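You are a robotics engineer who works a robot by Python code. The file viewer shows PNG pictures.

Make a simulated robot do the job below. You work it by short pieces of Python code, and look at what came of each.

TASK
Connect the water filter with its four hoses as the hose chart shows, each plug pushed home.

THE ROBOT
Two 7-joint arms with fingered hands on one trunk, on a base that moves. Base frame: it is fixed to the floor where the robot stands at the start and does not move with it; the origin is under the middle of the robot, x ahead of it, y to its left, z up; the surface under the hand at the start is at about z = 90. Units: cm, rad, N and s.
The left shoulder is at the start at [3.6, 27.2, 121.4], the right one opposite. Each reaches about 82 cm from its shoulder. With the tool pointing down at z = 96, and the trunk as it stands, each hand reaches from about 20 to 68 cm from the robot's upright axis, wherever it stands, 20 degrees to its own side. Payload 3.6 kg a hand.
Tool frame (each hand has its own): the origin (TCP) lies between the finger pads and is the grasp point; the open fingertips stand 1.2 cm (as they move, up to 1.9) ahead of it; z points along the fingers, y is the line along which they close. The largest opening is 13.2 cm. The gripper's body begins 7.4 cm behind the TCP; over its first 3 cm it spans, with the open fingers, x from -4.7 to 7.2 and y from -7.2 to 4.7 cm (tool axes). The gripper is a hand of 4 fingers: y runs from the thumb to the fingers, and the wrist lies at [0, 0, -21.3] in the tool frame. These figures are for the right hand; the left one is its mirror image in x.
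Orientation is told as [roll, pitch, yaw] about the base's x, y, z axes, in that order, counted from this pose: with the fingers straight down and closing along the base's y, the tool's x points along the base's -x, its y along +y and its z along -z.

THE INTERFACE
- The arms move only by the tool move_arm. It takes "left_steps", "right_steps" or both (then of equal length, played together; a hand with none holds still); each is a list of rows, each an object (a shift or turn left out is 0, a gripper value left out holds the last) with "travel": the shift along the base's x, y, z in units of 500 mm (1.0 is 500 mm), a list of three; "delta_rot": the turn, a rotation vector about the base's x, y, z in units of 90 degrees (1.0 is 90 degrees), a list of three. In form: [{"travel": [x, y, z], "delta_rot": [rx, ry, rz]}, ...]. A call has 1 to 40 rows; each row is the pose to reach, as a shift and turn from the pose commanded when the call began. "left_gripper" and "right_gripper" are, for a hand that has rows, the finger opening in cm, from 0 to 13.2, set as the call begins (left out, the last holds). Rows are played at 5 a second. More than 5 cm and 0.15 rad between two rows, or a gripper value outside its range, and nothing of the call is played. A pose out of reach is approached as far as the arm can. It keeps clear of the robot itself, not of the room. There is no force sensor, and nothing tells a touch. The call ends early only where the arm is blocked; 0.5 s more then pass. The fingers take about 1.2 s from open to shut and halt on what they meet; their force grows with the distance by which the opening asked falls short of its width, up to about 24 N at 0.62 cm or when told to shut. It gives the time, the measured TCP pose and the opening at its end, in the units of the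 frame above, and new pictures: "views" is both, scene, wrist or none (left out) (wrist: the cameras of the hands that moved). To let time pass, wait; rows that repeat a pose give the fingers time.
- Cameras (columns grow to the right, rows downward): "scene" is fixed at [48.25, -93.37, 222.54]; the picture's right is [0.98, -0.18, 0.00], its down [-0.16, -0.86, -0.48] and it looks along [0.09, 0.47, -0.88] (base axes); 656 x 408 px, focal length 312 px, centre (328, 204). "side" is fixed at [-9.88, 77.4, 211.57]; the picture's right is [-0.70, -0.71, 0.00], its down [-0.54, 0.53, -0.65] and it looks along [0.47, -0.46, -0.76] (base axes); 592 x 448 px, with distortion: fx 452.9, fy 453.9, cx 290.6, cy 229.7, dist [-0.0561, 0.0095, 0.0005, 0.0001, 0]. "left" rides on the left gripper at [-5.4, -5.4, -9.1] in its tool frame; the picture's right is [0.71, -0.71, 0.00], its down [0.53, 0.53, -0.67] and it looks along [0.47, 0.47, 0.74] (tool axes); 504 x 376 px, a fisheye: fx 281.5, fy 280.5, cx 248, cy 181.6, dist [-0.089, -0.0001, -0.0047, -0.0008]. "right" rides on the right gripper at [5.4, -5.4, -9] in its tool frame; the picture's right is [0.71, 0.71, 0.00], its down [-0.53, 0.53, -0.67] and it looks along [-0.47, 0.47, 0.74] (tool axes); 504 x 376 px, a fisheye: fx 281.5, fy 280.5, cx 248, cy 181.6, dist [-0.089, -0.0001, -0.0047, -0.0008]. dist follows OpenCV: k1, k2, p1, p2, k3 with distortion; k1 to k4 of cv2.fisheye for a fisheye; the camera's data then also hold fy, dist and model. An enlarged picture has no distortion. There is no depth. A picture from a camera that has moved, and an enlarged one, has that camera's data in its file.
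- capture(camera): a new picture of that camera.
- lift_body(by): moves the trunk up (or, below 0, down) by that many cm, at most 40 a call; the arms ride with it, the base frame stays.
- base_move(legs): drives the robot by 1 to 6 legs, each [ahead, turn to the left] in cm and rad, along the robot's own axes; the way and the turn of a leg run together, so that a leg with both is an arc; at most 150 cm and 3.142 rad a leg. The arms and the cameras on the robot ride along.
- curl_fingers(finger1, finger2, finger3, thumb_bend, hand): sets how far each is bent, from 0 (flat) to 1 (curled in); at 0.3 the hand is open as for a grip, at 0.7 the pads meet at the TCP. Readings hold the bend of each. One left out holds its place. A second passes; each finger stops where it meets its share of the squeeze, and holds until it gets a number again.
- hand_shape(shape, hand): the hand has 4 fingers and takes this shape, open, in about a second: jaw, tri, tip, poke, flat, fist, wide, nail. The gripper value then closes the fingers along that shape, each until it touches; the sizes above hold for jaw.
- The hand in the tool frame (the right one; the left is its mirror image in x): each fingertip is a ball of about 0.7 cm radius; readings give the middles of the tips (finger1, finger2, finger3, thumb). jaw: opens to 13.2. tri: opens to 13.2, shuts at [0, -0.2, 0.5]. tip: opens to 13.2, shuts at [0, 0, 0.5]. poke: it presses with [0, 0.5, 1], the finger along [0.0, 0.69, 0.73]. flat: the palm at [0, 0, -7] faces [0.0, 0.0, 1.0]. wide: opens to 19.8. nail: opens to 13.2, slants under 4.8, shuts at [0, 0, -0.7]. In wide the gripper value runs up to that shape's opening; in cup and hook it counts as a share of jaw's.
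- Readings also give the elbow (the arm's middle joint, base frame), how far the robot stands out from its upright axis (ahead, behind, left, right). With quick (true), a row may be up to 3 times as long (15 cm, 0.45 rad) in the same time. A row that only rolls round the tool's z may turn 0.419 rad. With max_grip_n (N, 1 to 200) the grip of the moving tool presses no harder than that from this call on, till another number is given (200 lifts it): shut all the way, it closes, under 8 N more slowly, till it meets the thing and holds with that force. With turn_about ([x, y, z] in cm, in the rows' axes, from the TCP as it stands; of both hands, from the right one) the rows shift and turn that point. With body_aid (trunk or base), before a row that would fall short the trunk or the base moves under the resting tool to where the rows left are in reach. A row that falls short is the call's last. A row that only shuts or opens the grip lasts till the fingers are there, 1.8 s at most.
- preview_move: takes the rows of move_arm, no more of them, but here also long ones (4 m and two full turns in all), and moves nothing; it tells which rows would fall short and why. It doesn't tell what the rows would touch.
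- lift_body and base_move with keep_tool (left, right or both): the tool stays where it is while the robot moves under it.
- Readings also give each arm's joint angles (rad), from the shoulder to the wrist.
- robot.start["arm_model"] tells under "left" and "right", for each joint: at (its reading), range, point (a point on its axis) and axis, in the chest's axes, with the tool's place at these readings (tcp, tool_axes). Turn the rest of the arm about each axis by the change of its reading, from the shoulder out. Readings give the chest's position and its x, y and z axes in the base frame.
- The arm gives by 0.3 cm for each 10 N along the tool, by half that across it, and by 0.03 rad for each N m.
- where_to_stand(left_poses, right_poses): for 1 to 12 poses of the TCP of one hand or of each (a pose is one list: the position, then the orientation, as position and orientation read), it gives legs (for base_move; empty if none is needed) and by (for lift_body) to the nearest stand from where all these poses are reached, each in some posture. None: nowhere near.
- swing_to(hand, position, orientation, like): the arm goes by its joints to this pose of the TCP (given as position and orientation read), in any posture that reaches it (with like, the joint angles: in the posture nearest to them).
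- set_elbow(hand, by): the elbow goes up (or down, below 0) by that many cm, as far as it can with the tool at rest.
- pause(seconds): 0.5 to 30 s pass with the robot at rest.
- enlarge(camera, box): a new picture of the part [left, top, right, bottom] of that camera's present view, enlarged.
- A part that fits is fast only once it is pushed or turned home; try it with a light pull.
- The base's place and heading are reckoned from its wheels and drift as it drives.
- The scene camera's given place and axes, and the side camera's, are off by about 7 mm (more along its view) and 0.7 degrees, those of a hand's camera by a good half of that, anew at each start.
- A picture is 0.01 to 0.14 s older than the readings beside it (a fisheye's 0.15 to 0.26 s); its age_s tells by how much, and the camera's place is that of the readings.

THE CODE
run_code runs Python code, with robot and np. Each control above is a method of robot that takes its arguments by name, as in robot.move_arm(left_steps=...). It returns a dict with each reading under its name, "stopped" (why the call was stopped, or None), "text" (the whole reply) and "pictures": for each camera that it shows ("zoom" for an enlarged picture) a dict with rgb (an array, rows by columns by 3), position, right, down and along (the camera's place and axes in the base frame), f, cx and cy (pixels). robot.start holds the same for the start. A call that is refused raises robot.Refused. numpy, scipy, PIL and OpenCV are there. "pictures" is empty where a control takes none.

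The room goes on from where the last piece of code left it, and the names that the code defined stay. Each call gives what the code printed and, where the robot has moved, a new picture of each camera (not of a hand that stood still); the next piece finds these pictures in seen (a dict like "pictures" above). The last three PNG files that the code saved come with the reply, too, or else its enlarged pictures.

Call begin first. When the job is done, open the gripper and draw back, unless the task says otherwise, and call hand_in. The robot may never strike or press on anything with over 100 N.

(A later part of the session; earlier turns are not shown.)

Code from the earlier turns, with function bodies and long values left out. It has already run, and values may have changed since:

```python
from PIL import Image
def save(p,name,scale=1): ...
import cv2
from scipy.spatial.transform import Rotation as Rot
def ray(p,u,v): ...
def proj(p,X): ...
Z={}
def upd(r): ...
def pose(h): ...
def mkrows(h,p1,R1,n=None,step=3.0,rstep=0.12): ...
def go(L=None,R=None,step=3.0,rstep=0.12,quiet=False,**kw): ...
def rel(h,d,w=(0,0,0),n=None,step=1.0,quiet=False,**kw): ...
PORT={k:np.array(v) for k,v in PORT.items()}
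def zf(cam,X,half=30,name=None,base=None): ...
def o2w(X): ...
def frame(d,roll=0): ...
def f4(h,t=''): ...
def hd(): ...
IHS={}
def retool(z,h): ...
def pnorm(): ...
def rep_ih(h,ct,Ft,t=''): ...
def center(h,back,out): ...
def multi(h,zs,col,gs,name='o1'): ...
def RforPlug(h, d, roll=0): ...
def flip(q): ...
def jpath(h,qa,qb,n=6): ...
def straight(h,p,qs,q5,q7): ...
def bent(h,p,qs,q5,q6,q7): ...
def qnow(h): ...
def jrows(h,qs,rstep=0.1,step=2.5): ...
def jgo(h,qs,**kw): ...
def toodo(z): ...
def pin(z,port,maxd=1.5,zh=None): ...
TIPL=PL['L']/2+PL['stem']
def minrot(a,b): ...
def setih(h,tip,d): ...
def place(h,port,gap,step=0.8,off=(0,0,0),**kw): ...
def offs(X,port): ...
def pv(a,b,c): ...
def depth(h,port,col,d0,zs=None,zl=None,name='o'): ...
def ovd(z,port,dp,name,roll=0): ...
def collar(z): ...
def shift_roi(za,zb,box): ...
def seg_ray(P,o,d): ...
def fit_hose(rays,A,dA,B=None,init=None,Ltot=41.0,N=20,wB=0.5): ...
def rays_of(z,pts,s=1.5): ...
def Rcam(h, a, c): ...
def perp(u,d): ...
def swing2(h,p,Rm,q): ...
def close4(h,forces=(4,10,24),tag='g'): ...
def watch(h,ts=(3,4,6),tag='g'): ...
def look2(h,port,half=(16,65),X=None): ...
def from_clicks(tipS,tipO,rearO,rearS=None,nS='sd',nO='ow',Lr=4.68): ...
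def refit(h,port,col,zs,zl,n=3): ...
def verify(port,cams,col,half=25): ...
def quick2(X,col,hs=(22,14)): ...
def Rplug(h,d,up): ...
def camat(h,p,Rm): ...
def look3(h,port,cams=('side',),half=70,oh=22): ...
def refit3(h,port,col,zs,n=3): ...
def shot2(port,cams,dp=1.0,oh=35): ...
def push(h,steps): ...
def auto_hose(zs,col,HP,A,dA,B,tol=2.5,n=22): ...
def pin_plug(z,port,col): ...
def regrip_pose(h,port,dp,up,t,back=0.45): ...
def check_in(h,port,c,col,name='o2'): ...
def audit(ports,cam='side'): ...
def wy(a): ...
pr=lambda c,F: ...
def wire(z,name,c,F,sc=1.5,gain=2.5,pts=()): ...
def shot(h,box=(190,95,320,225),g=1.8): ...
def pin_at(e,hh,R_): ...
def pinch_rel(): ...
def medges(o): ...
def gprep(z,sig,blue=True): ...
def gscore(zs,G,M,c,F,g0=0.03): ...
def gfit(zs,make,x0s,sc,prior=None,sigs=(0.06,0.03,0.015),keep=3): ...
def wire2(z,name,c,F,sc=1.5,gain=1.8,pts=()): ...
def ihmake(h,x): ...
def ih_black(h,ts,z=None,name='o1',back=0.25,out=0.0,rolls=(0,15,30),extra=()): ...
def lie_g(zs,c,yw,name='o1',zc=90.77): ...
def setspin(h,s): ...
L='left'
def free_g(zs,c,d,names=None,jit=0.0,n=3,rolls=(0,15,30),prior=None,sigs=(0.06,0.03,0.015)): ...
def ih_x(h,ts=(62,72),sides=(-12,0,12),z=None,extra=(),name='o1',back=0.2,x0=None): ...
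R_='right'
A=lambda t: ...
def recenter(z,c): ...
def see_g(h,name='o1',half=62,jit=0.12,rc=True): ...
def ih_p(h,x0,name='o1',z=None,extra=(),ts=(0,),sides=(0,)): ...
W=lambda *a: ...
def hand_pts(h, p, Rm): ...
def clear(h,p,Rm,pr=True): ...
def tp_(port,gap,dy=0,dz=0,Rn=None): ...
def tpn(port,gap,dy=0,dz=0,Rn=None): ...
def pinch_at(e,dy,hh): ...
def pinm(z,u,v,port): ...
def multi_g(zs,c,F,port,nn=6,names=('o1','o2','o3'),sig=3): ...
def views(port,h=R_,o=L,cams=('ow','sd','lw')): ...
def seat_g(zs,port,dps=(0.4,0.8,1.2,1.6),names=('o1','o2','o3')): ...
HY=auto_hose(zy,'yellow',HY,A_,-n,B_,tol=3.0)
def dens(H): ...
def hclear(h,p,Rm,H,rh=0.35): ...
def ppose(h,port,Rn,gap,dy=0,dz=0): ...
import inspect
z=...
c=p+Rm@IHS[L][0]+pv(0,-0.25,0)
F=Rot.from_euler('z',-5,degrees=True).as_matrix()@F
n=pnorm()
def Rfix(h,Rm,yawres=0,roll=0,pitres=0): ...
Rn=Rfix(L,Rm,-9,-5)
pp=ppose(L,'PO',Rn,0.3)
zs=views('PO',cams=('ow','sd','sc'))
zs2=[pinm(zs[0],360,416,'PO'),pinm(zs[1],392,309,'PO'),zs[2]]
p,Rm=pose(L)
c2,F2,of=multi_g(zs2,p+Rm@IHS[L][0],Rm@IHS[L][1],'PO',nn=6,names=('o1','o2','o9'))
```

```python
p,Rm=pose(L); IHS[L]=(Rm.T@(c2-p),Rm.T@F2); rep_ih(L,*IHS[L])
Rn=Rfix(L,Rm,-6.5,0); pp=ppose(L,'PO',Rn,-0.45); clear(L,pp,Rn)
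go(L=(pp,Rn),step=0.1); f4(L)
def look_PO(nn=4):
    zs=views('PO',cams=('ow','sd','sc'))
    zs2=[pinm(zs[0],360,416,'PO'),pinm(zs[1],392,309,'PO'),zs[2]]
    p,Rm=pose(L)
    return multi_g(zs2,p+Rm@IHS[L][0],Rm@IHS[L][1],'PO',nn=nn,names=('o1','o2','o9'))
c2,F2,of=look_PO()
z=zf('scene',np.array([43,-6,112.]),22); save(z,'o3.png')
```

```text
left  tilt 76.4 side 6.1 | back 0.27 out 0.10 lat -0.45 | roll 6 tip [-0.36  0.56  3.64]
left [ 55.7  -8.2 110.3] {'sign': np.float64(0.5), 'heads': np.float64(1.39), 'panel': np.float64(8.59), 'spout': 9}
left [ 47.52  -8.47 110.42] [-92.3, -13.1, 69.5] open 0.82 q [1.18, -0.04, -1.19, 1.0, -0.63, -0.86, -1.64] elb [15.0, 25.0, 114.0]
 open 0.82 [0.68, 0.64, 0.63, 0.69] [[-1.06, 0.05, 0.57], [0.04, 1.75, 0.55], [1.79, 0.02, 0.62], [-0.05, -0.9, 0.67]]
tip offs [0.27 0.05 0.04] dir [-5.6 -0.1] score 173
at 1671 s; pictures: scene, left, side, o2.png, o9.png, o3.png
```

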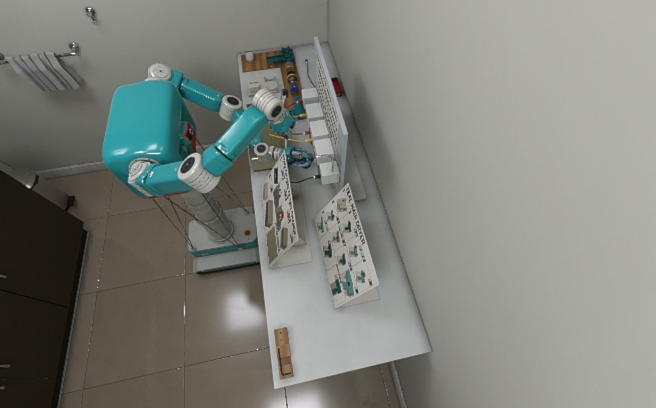

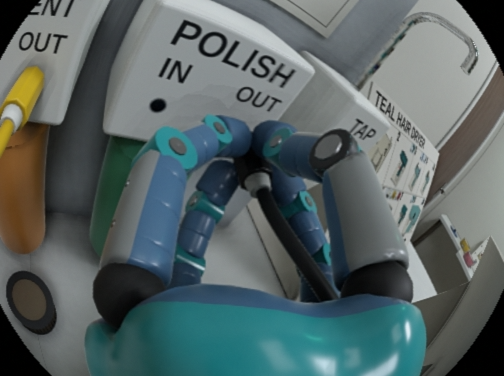

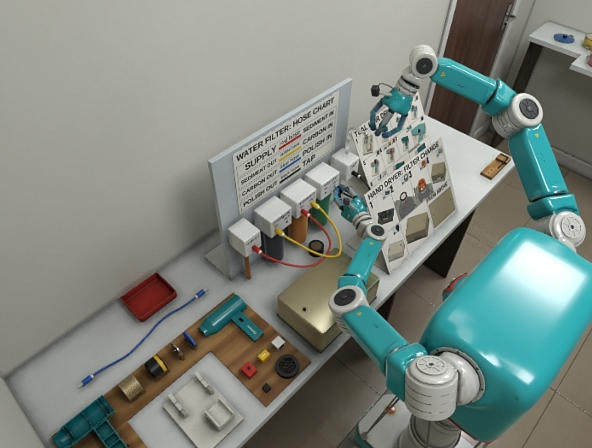

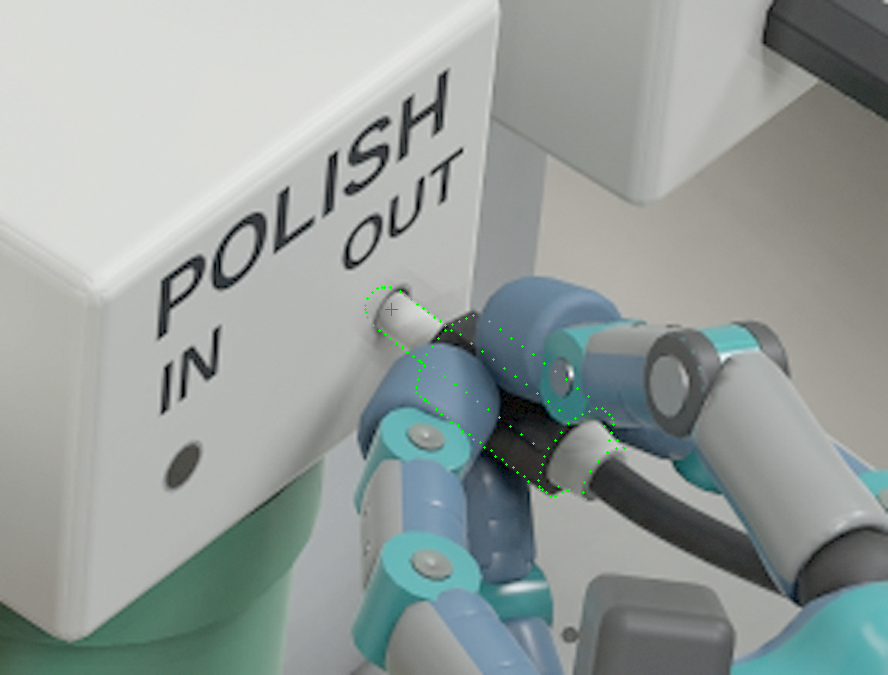

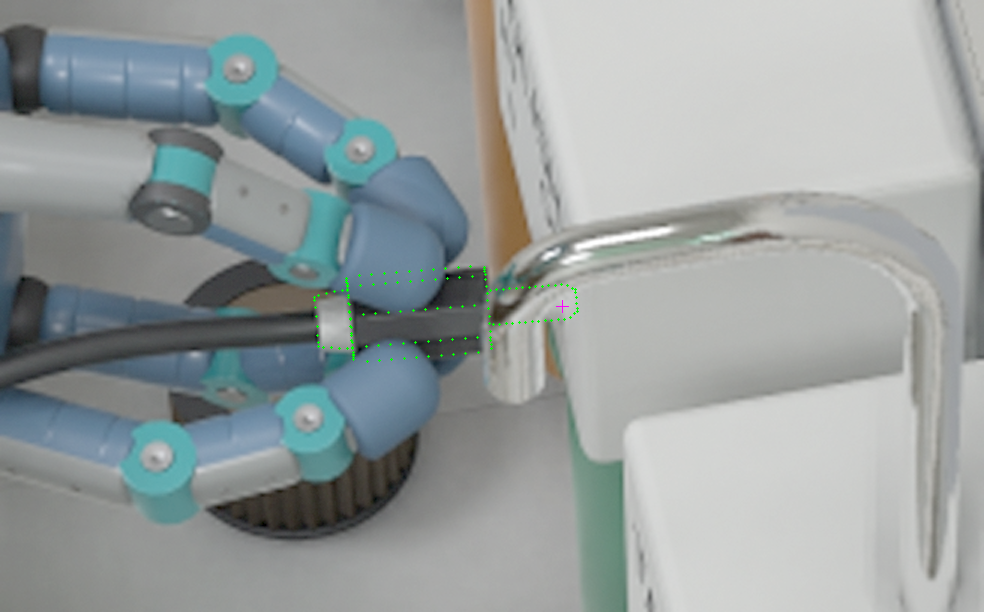

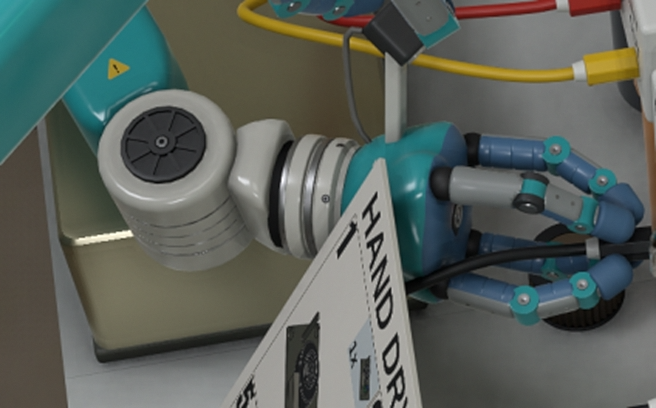

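```python
p0=pose(L)[0].copy()
rel(L,pv(0.7,-0.15,-0.03),step=0.1); print((pose(L)[0]-p0).round(2)); f4(L); clear(L,*pose(L))
zs=views('PO',cams=('ow','sd','sc')); zs2=[pinm(zs[0],360,416,'PO'),pinm(zs[1],392,309,'PO'),zs[2]]
x=seat_g(zs2,'PO',dps=(0.5,0.8,1.1))
```

```text
left [ 47.93  -8.64 110.34] [-92.2, -13.1, 69.4] open 0.83 q [1.19, -0.05, -1.19, 0.95, -0.64, -0.83, -1.62] elb [15.0, 25.0, 114.0]
[ 0.41 -0.17 -0.08]
 open 0.83 [0.68, 0.64, 0.63, 0.69] [[-1.06, 0.05, 0.57], [0.0, 1.61, 0.59], [1.79, 0.02, 0.62], [-0.05, -0.9, 0.67]]
left [ 56.1  -8.4 110.3] {'sign': np.float64(0.42), 'heads': np.float64(1.0), 'panel': np.float64(8.2), 'spout': 9}
PO depth 0.53 dy 0.14 dz -0.05 pitch -1.2 yaw -2.7 roll 8 score 148
at 1673 s; pictures: scene, left, side, o1.png, o2.png, o3.png
```

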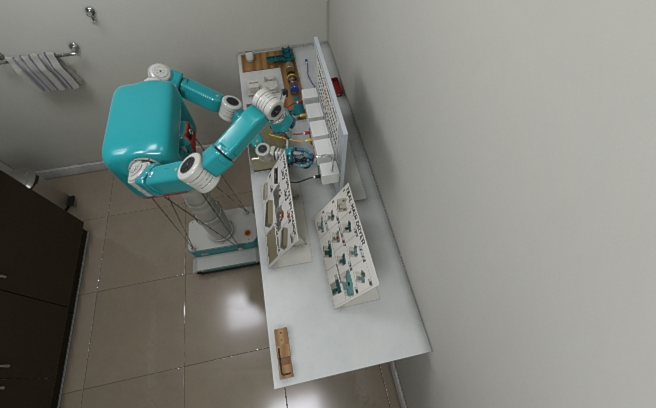

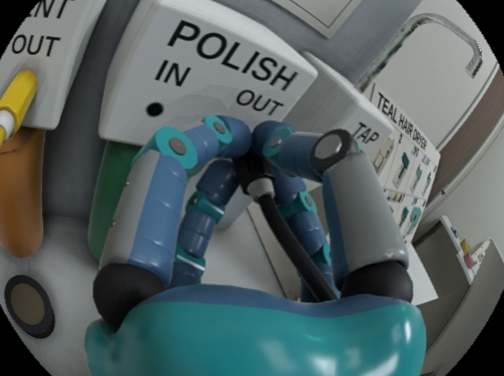

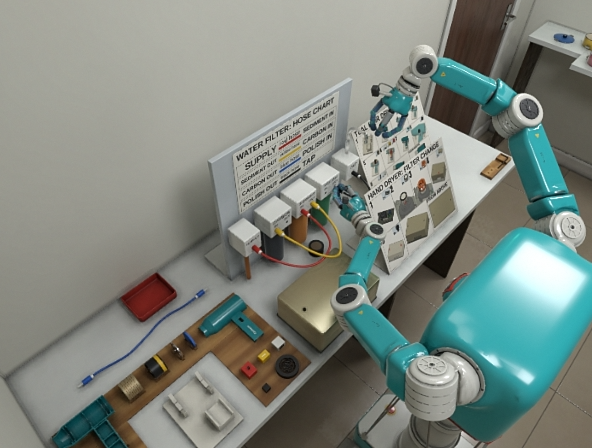

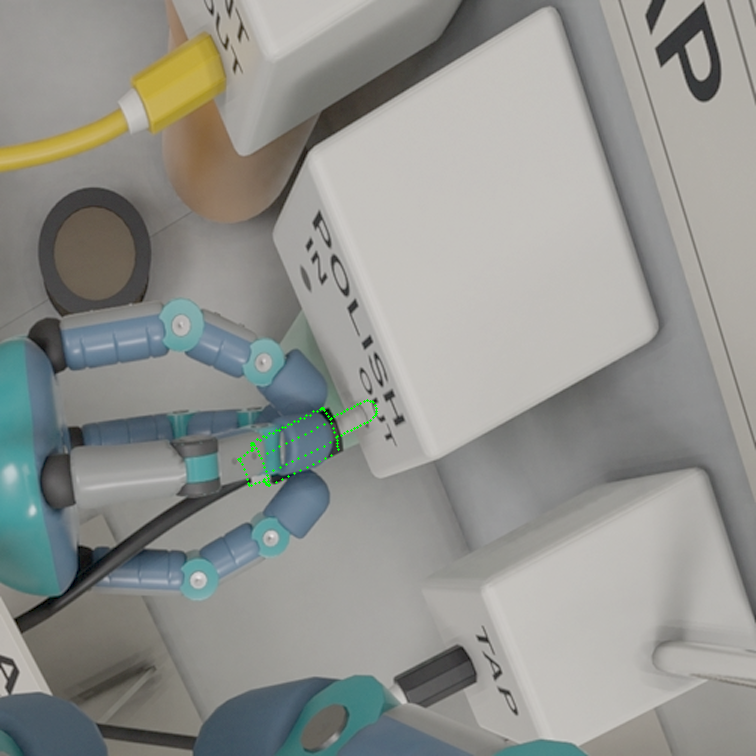

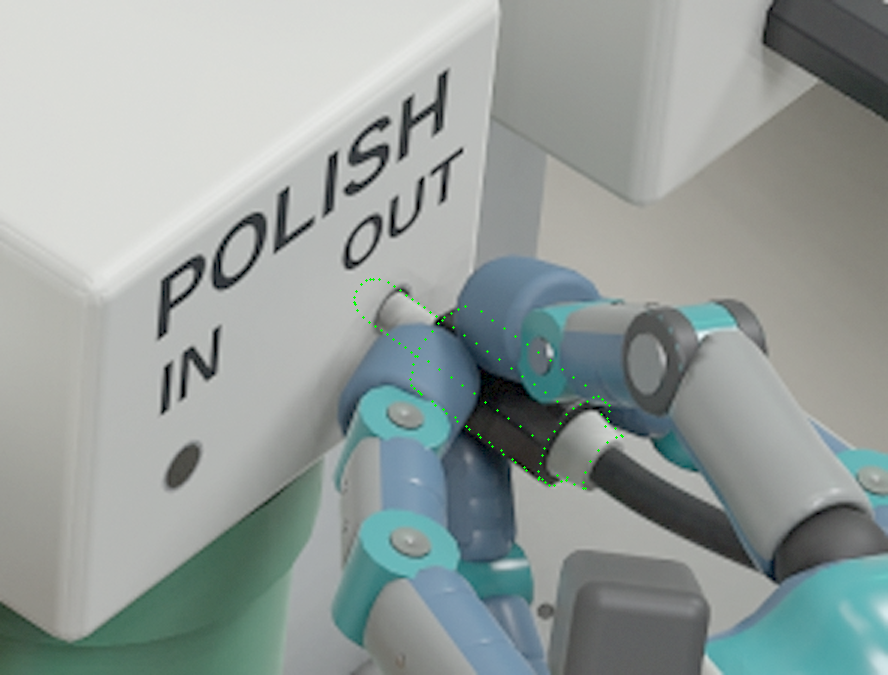

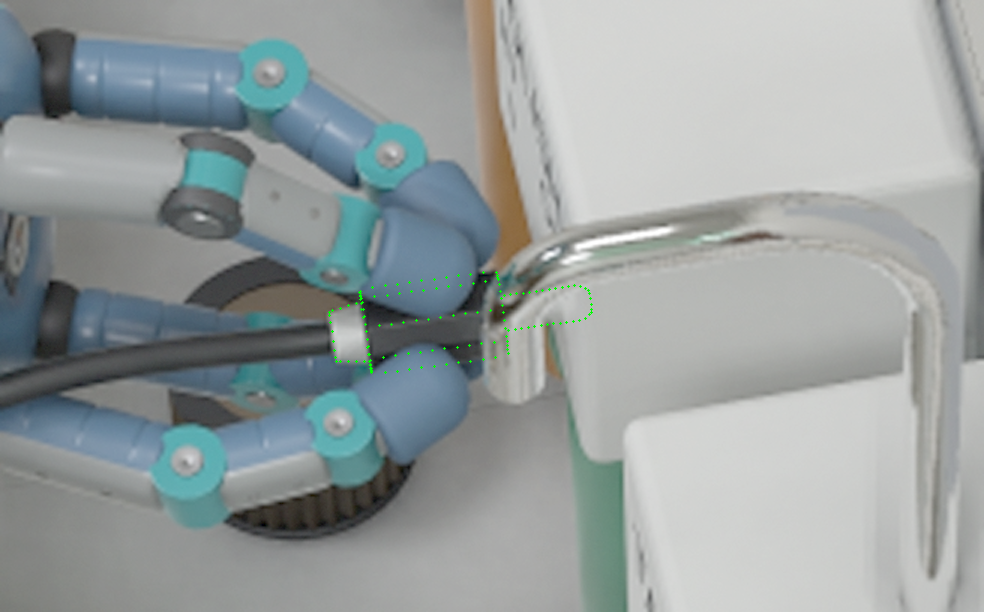

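```python
p0=pose(L)[0].copy()
rel(L,(0,0,0),n=3,left_gripper=0.0,max_grip_n=24); f4(L)
push(L,[0.4,0.4]); clear(L,*pose(L))
zs=views('PO',cams=('ow','sd','sc')); zs2=[pinm(zs[0],361,416,'PO'),pinm(zs[1],392,309,'PO'),zs[2]]
x=seat_g(zs2,'PO',dps=(0.6,0.9,1.2))
```

```text
left [ 48.01  -8.49 110.38] [-92.3, -13.1, 69.6] open 0.83 q [1.19, -0.05, -1.19, 0.94, -0.64, -0.83, -1.62] elb [15.0, 24.0, 114.0]
 open 0.83 [0.7, 0.65, 0.65, 0.68] [[-0.81, -0.01, 0.39], [-0.01, 1.59, 0.46], [1.49, -0.09, 0.45], [-0.02, -0.68, 0.43]]
cmd 0.40 moved 0.16 [ 0.16  0.14 -0.09]
cmd 0.80 moved 0.38 [0.38 0.02 0.05]
 open 0.84 [0.7, 0.65, 0.65, 0.68] [[-0.67, 0.0, 0.36], [-0.01, 1.59, 0.46], [1.49, -0.09, 0.45], [-0.02, -0.68, 0.43]]
left [ 56.5  -8.3 110.4] {'sign': np.float64(0.65), 'heads': np.float64(0.83), 'panel': np.float64(8.03), 'spout': 9}
PO depth 0.71 dy 0.04 dz 0.15 pitch -1.3 yaw -0.2 roll -5 score 115
at 1676 s; pictures: scene, left, side, o1.png, o2.png, o3.png
```

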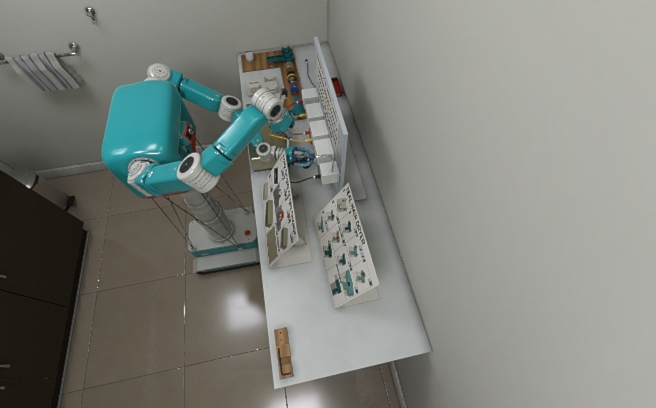

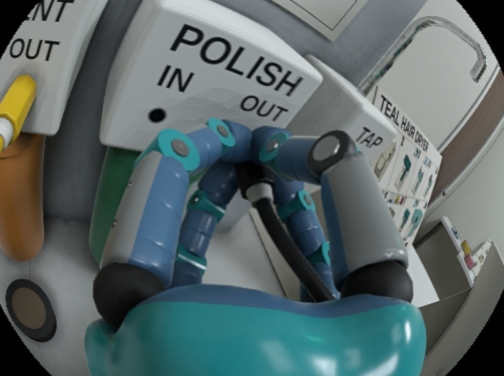

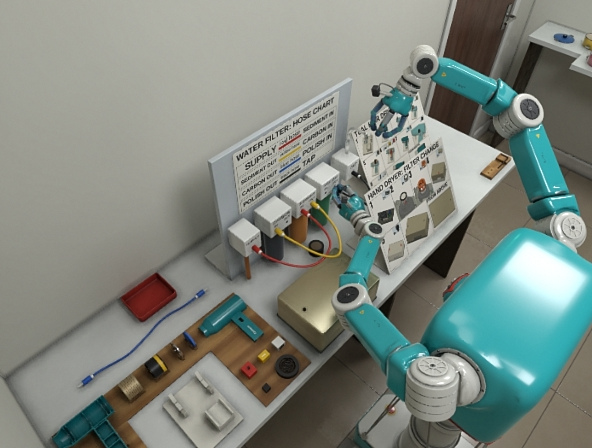

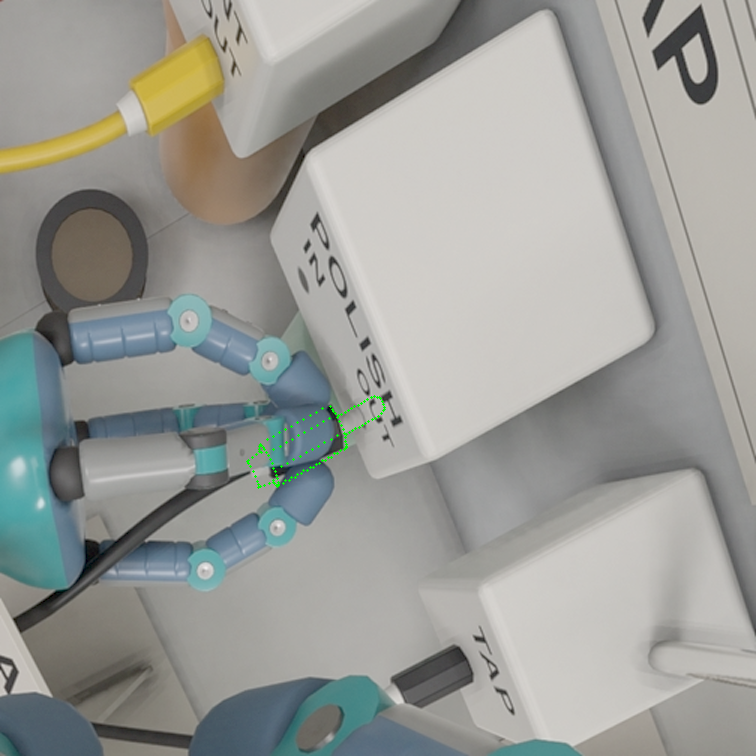

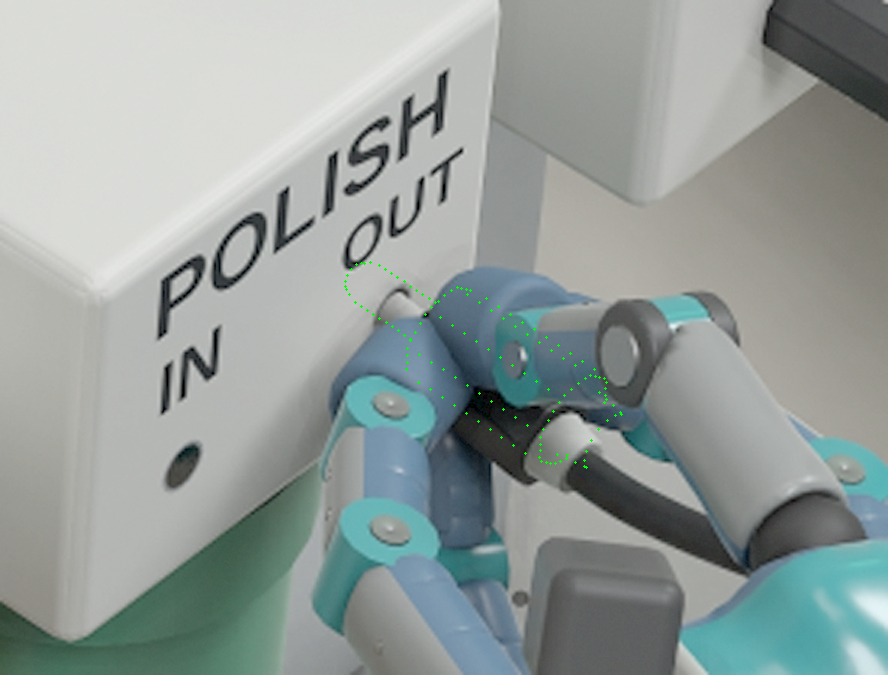

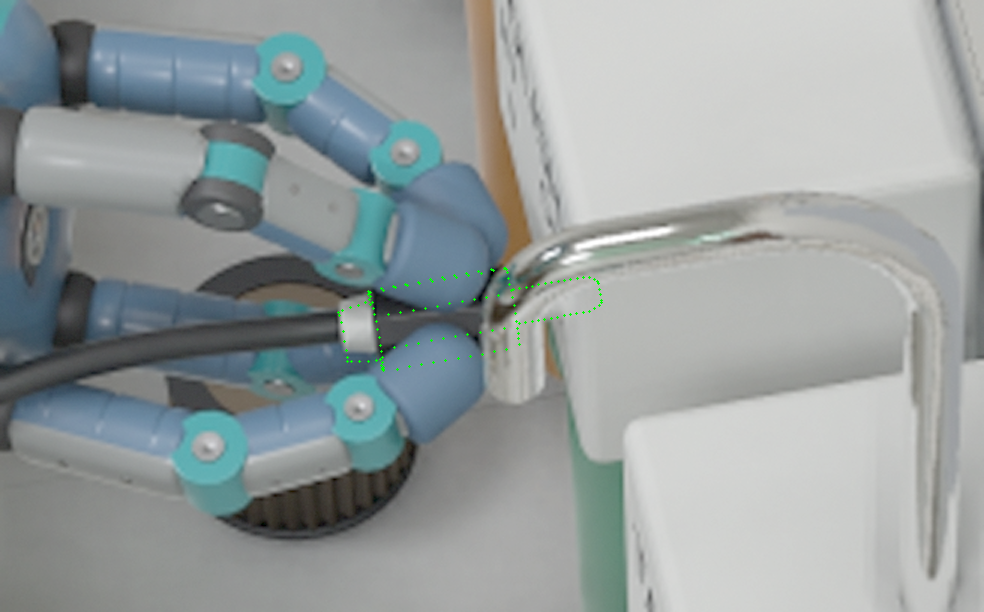

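```python
def tri2(pairs):
    A=np.zeros((3,3)); b=np.zeros(3)
    for z,u,v in pairs:
        o,d=ray(z,u/1.5,v/1.5); M=np.eye(3)-np.outer(d,d); A+=M; b+=M@o
    X=np.linalg.solve(A,b); return X
for a in [((585,449),(347,335)),((565,450),(357,322))]:
    X=tri2([(zs2[1],*a[0]),(zs2[2],*a[1])]); print(offs(X,'PO').round(2))
print(CMD if 'CMD' in globals() else None)
z=toodo(zf('side',o2w(PORT['PO']-2.2*pnorm()),7)); Image.fromarray((np.clip(np.array(z['rgb'])/255.,0,1)**(1/2.0)*255).astype(np.uint8)).resize((888,672)).save('o1.png')
Image.fromarray(shot(L)).save('o2.png')
```

```text
[-3.94  0.23 -0.06]
[-3.73  0.46 -0.05]
None
at 1676 s; pictures: o1.png, o2.png
```

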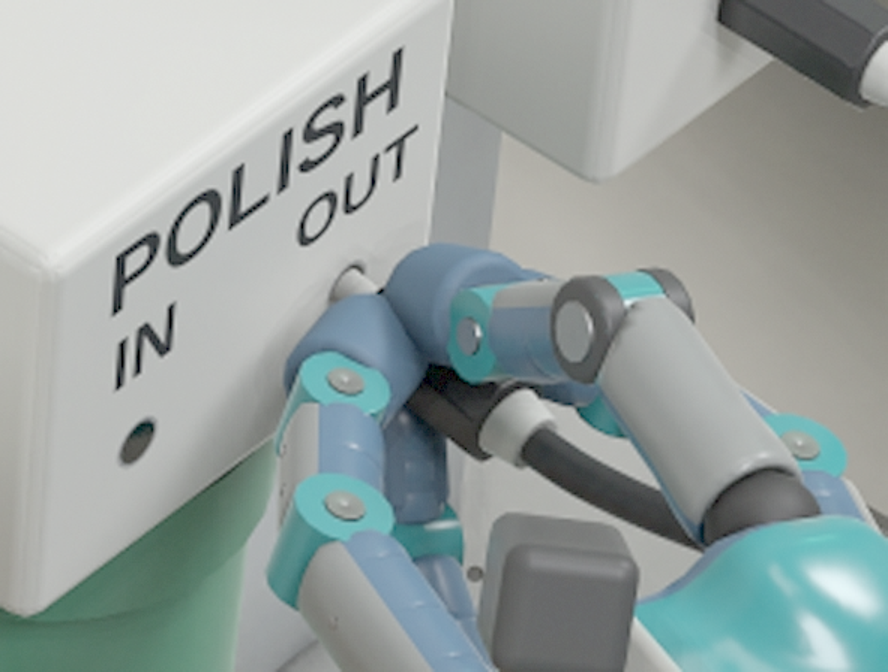

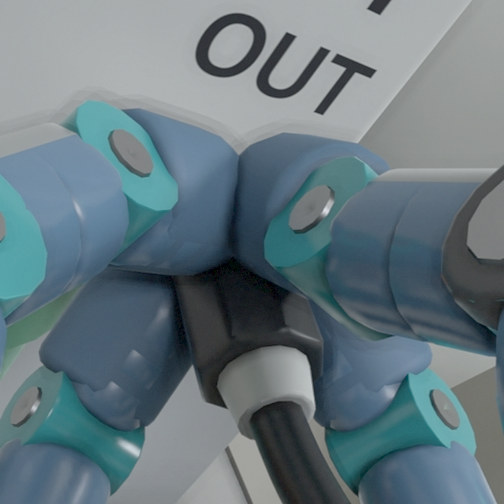

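```python
rel(L,pv(-0.4,0,0),step=0.1); f4(L)
p,Rm=pose(R_); cam=p+Rm@np.array([5.4,-5.4,-9]); print(o2w(cam), o2w(p), Rm.round(2), qnow(R_).round(2))
```

```text
left [ 48.38  -8.47 110.43] [-92.2, -13.1, 69.6] open 0.84 q [1.2, -0.06, -1.19, 0.93, -0.64, -0.82, -1.62] elb [15.0, 24.0, 114.0]
 open 0.84 [0.7, 0.65, 0.65, 0.68] [[-0.67, 0.0, 0.36], [-0.01, 1.59, 0.46], [1.49, -0.09, 0.45], [-0.02, -0.68, 0.43]]
[ 48.96  -9.98 147.4 ] [ 47.78 -13.07 136.07] [[ 0.92  0.35  0.2 ]
 [ 0.26 -0.9   0.35]
 [ 0.31 -0.27 -0.91]] [ 2.01  0.96 -1.44  1.09 -0.97  1.54 -1.26]
at 1677 s; pictures: scene, side
```

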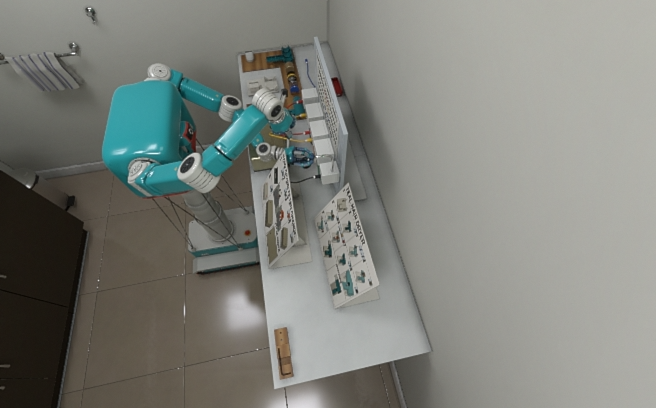

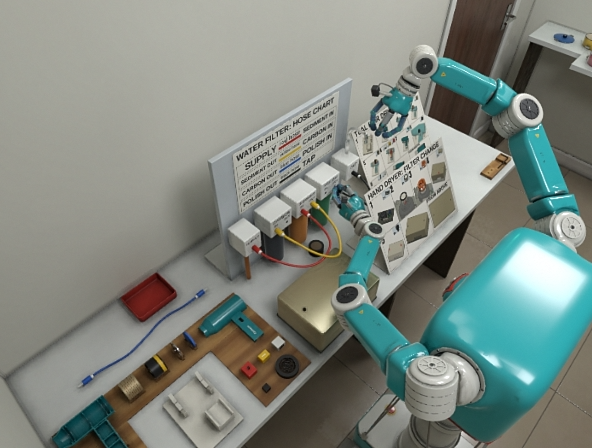

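```python
p,Rm=pose(R_); go(R=(p+np.array([0,3.0,0]),Rm))
z=retool(zf(R_,W(45,-6,111),70),R_); Z['gap']=z
im=(np.clip(cv2.resize(np.array(z['rgb']).astype(np.uint8),None,fx=1.5,fy=1.5)/255.,0,1)**(1/1.6)*255).astype(np.uint8).copy()
for c,r in hand_pts(L,*pose(L)):
    u,v=proj(z,c)[0]*1.5; rr=r*z['f']*1.5/((c-z['position'])@z['along']); cv2.circle(im,(int(u),int(v)),int(rr),(0,255,0),1)
for s in np.linspace(0.4,1,10):
    u,v=proj(z,W(31.3+14.1*s,-7,90+26.6*s))[0]*1.5; cv2.circle(im,(int(u),int(v)),2,(255,0,0),-1)
Image.fromarray(im).save('o1.png')
```

```text
right [ 39.76 -10.06 136.15] [-16.6, 17.8, -164.1] open 2.03 q [2.02, 0.9, -1.43, 1.08, -0.98, 1.52, -1.22] elb [13.0, -32.0, 145.0]
at 1679 s; pictures: scene, right, side, o1.png
```

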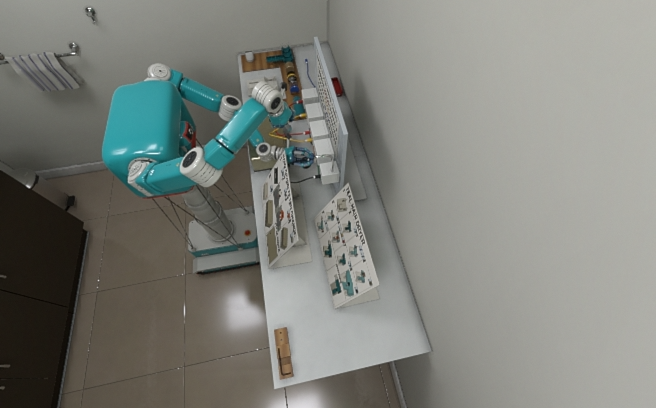

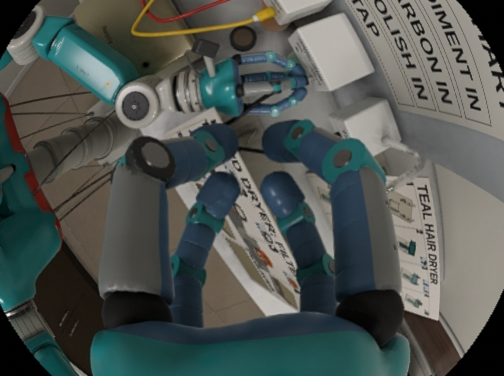

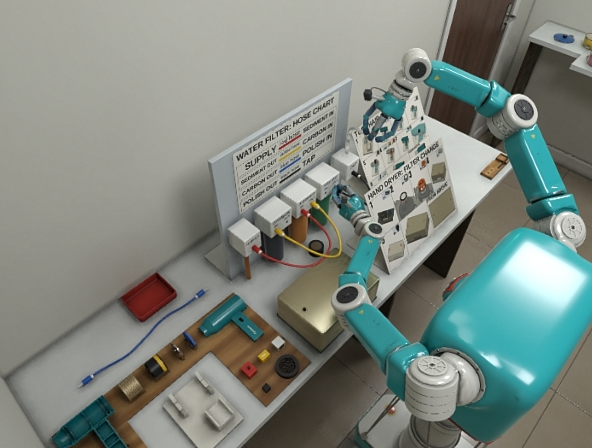

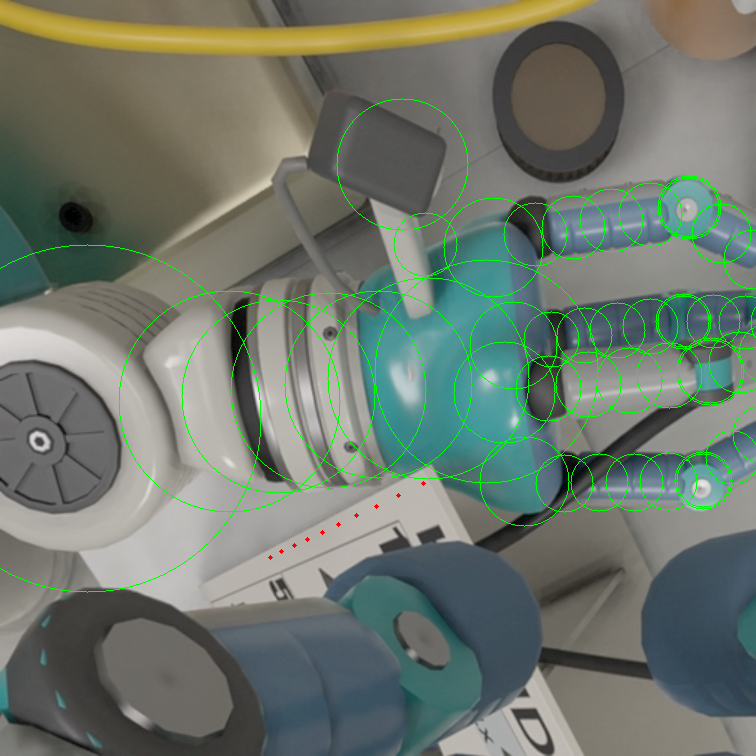

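```python
push(L,[0.4,0.25,0.25])
def colv():
    zs=views('PO',cams=('ow','sd','sc'))
    p,Rm=pose(L); c=PORT['PO']+pv(1.0-TIPL,0.15,0)
    return zs
zs=views('PO',cams=('ow','sd','sc')); zs2=[zs[0],pinm(zs[1],392,309,'PO'),zs[2]]
def seat_h(zs,port,dps=(0.8,1.0,1.2,1.4),yws=(-6,-3,0),names=('o1','o2','o3')):
    # stem passes through the hole centre
    n=pnorm()
    def make(x):
        F=frame(n)@Rot.from_rotvec(np.radians([0,x[3],x[4]])).as_matrix()@Rot.from_euler('x',x[5],degrees=True).as_matrix()
        return PORT[port]+pv(0,x[1],x[2])+F[:,0]*(x[0]-TIPL),F
    x,s=gfit(zs,make,[(d,0,0,0,y,r) for d in dps for y in yws for r in (0,22)],(.1,.04,.04,1.5,1.5,6),prior=lambda x:(x[1]/.05)**2+(x[2]/.05)**2+(x[3]/4)**2+(x[4]/5)**2)
    print(port,'depth %.2f dy %.2f dz %.2f pitch %.1f yaw %.1f roll %.0f'%tuple(x),'score %.0f'%s)
    for z,nm in zip(zs,names): wire2(z,nm,*make(x))
    return x
x=seat_h(zs2[1:],'PO',names=('o2','o3')); clear(L,*pose(L))
```

```text
cmd 0.40 moved 0.04 [ 0.04 -0.01  0.  ]
cmd 0.65 moved -0.05 [-0.05 -0.04 -0.02]
cmd 0.90 moved -0.00 [ 0.   -0.04 -0.02]
 open 0.86 [0.7, 0.66, 0.65, 0.68] [[-0.67, 0.0, 0.36], [-0.01, 1.59, 0.46], [1.49, -0.09, 0.45], [-0.02, -0.68, 0.43]]
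PO depth 0.80 dy 0.08 dz 0.01 pitch -0.4 yaw -3.4 roll -9 score 93
left [ 56.5  -8.3 110.4] {'sign': np.float64(0.68), 'heads': np.float64(0.83), 'panel': np.float64(8.03), 'spout': 9}
at 1681 s; pictures: scene, side, o2.png, o3.png
```

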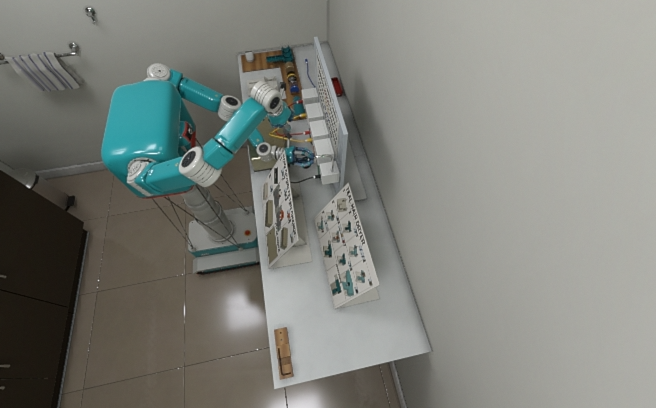

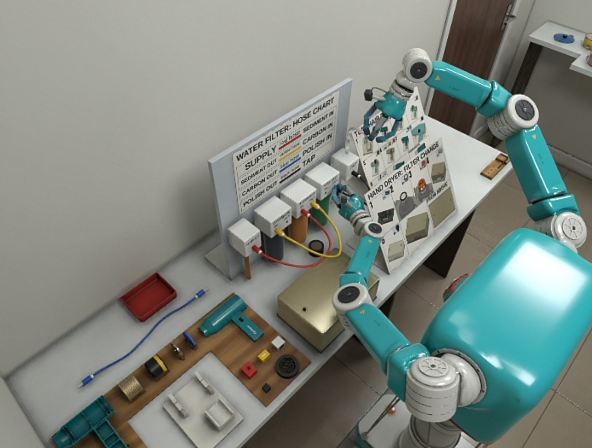

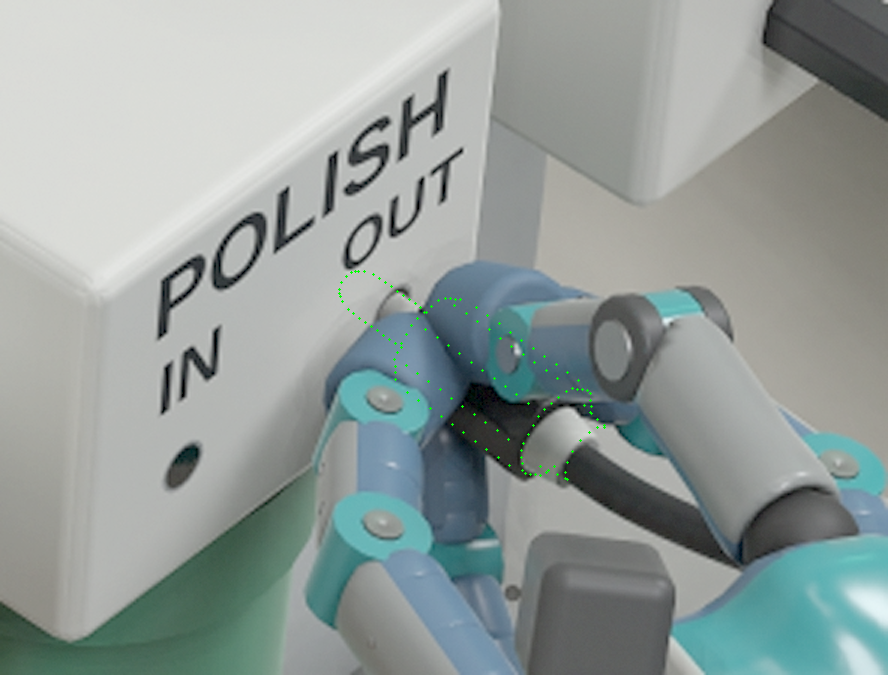

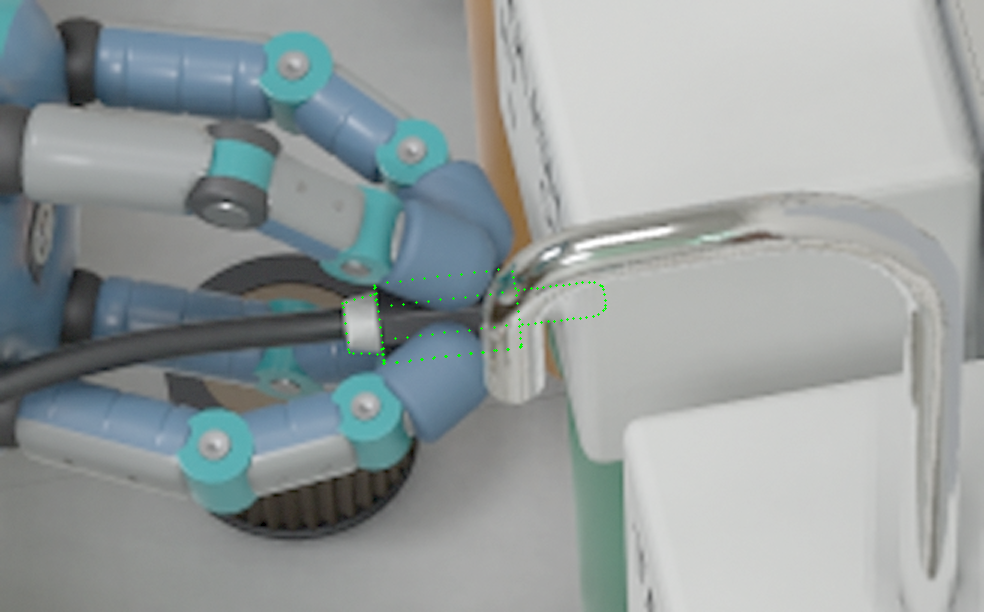

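```python
p0=pose(L)[0].copy(); rel(L,pv(-1.1,0,0),step=0.15); print((pose(L)[0]-p0).round(2))
z=retool(zf(R_,PORT['PO']-1.5*pnorm(),35),R_); Z['t']=z
wire2(z,'o1',PORT['PO']+pv(0.8-TIPL,0.2,0),frame(pnorm()),pts=[PORT['PO']])
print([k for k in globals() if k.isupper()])
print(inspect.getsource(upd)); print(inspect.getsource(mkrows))
```

```text
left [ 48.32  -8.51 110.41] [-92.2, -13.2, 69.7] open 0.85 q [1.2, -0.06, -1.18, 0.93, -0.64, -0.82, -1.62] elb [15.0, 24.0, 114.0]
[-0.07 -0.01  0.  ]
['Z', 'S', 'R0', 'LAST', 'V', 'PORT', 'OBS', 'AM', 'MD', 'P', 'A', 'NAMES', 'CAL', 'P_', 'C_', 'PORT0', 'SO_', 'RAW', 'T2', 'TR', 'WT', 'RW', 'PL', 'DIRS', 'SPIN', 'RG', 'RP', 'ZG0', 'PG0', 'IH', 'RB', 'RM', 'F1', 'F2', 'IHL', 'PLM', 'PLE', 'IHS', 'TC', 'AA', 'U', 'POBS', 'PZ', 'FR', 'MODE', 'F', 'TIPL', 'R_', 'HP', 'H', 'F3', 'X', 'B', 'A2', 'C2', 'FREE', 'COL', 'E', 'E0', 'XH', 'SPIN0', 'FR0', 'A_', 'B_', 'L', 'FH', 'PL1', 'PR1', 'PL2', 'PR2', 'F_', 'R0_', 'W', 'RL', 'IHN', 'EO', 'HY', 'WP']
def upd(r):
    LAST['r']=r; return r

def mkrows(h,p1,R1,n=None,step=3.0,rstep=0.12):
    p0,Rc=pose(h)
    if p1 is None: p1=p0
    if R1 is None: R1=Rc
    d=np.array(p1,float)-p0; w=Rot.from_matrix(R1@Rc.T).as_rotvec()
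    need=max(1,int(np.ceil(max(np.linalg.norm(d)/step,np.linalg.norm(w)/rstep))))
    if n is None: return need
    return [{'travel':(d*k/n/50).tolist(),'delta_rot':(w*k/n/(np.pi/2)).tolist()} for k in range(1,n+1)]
at 1683 s; pictures: scene, right, side, o1.png
```

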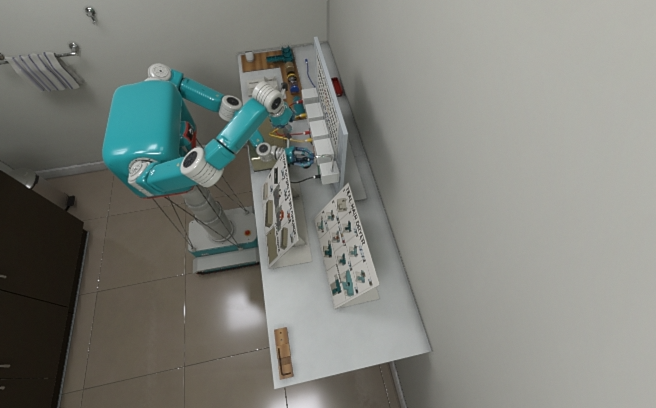

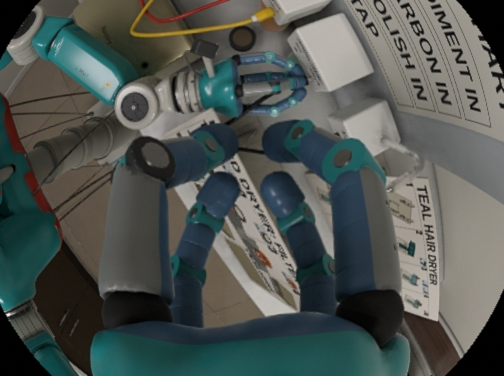

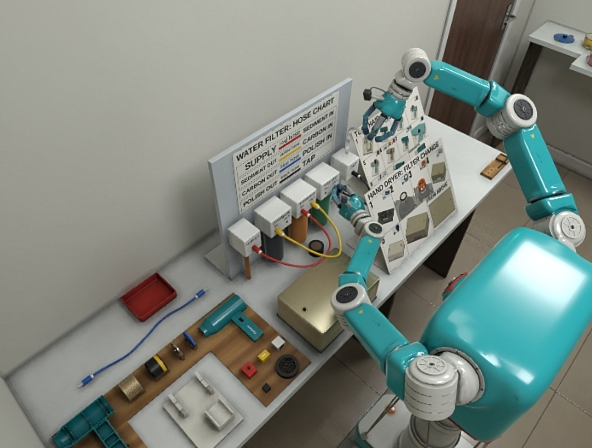

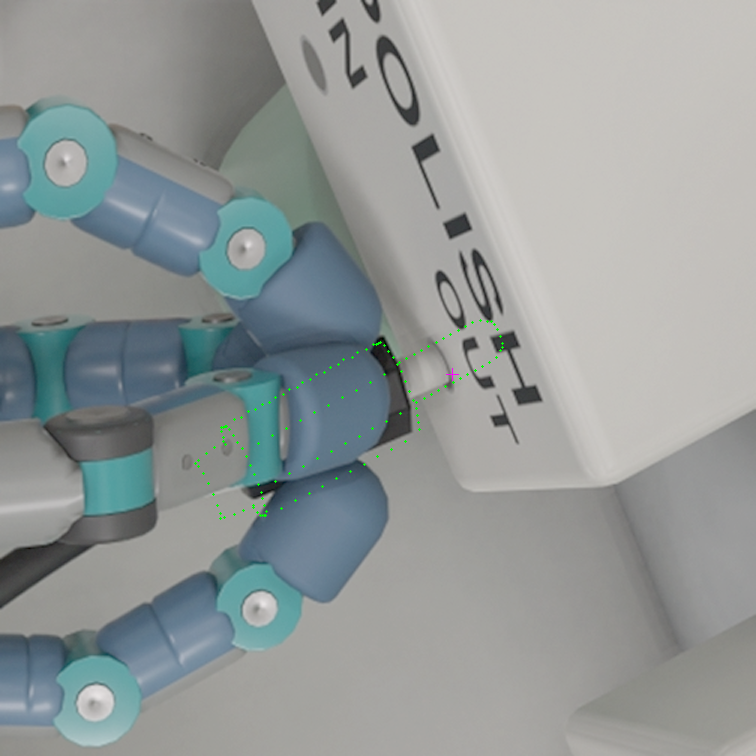

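```python
rel(L,(0,0,0),n=4,left_gripper=1.0); f4(L)
rel(L,(0,0,0),n=4,left_gripper=2.0); f4(L)
zs=views('PO',cams=('sd','sc')); zs2=[pinm(zs[0],392,309,'PO'),zs[1]]
x=seat_h(zs2,'PO',dps=(0.6,0.8,1.0),names=('o2','o3'))
z=retool(zf(R_,PORT['PO']-1.5*pnorm(),35),R_); Z['t']=z
wire2(z,'o1',PORT['PO']+pv(0.8-TIPL,0.2,0),frame(pnorm()),pts=[PORT['PO']])
```

```text
left [ 48.19  -8.63 110.19] [-92.1, -13.1, 69.5] open 1.04 q [1.19, -0.06, -1.19, 0.94, -0.64, -0.82, -1.62] elb [15.0, 24.0, 114.0]
 open 1.04 [0.67, 0.65, 0.64, 0.67] [[-1.23, -0.05, 0.47], [0.03, 1.42, 0.56], [1.71, 0.0, 0.7], [0.01, -1.19, 0.52]]
left [ 48.42  -8.56 110.49] [-92.2, -13.1, 69.6] open 2.02 q [1.2, -0.06, -1.18, 0.93, -0.64, -0.82, -1.62] elb [15.0, 24.0, 114.0]
 open 2.02 [0.64, 0.65, 0.65, 0.64] [[-1.61, -0.06, 0.48], [-0.01, 1.6, 0.51], [1.62, -0.01, 0.43], [-0.03, -1.71, 0.53]]
PO depth 0.83 dy 0.04 dz 0.03 pitch 2.6 yaw -4.6 roll 1 score 126
at 1686 s; pictures: scene, left, side, o2.png, o3.png, o1.png
```

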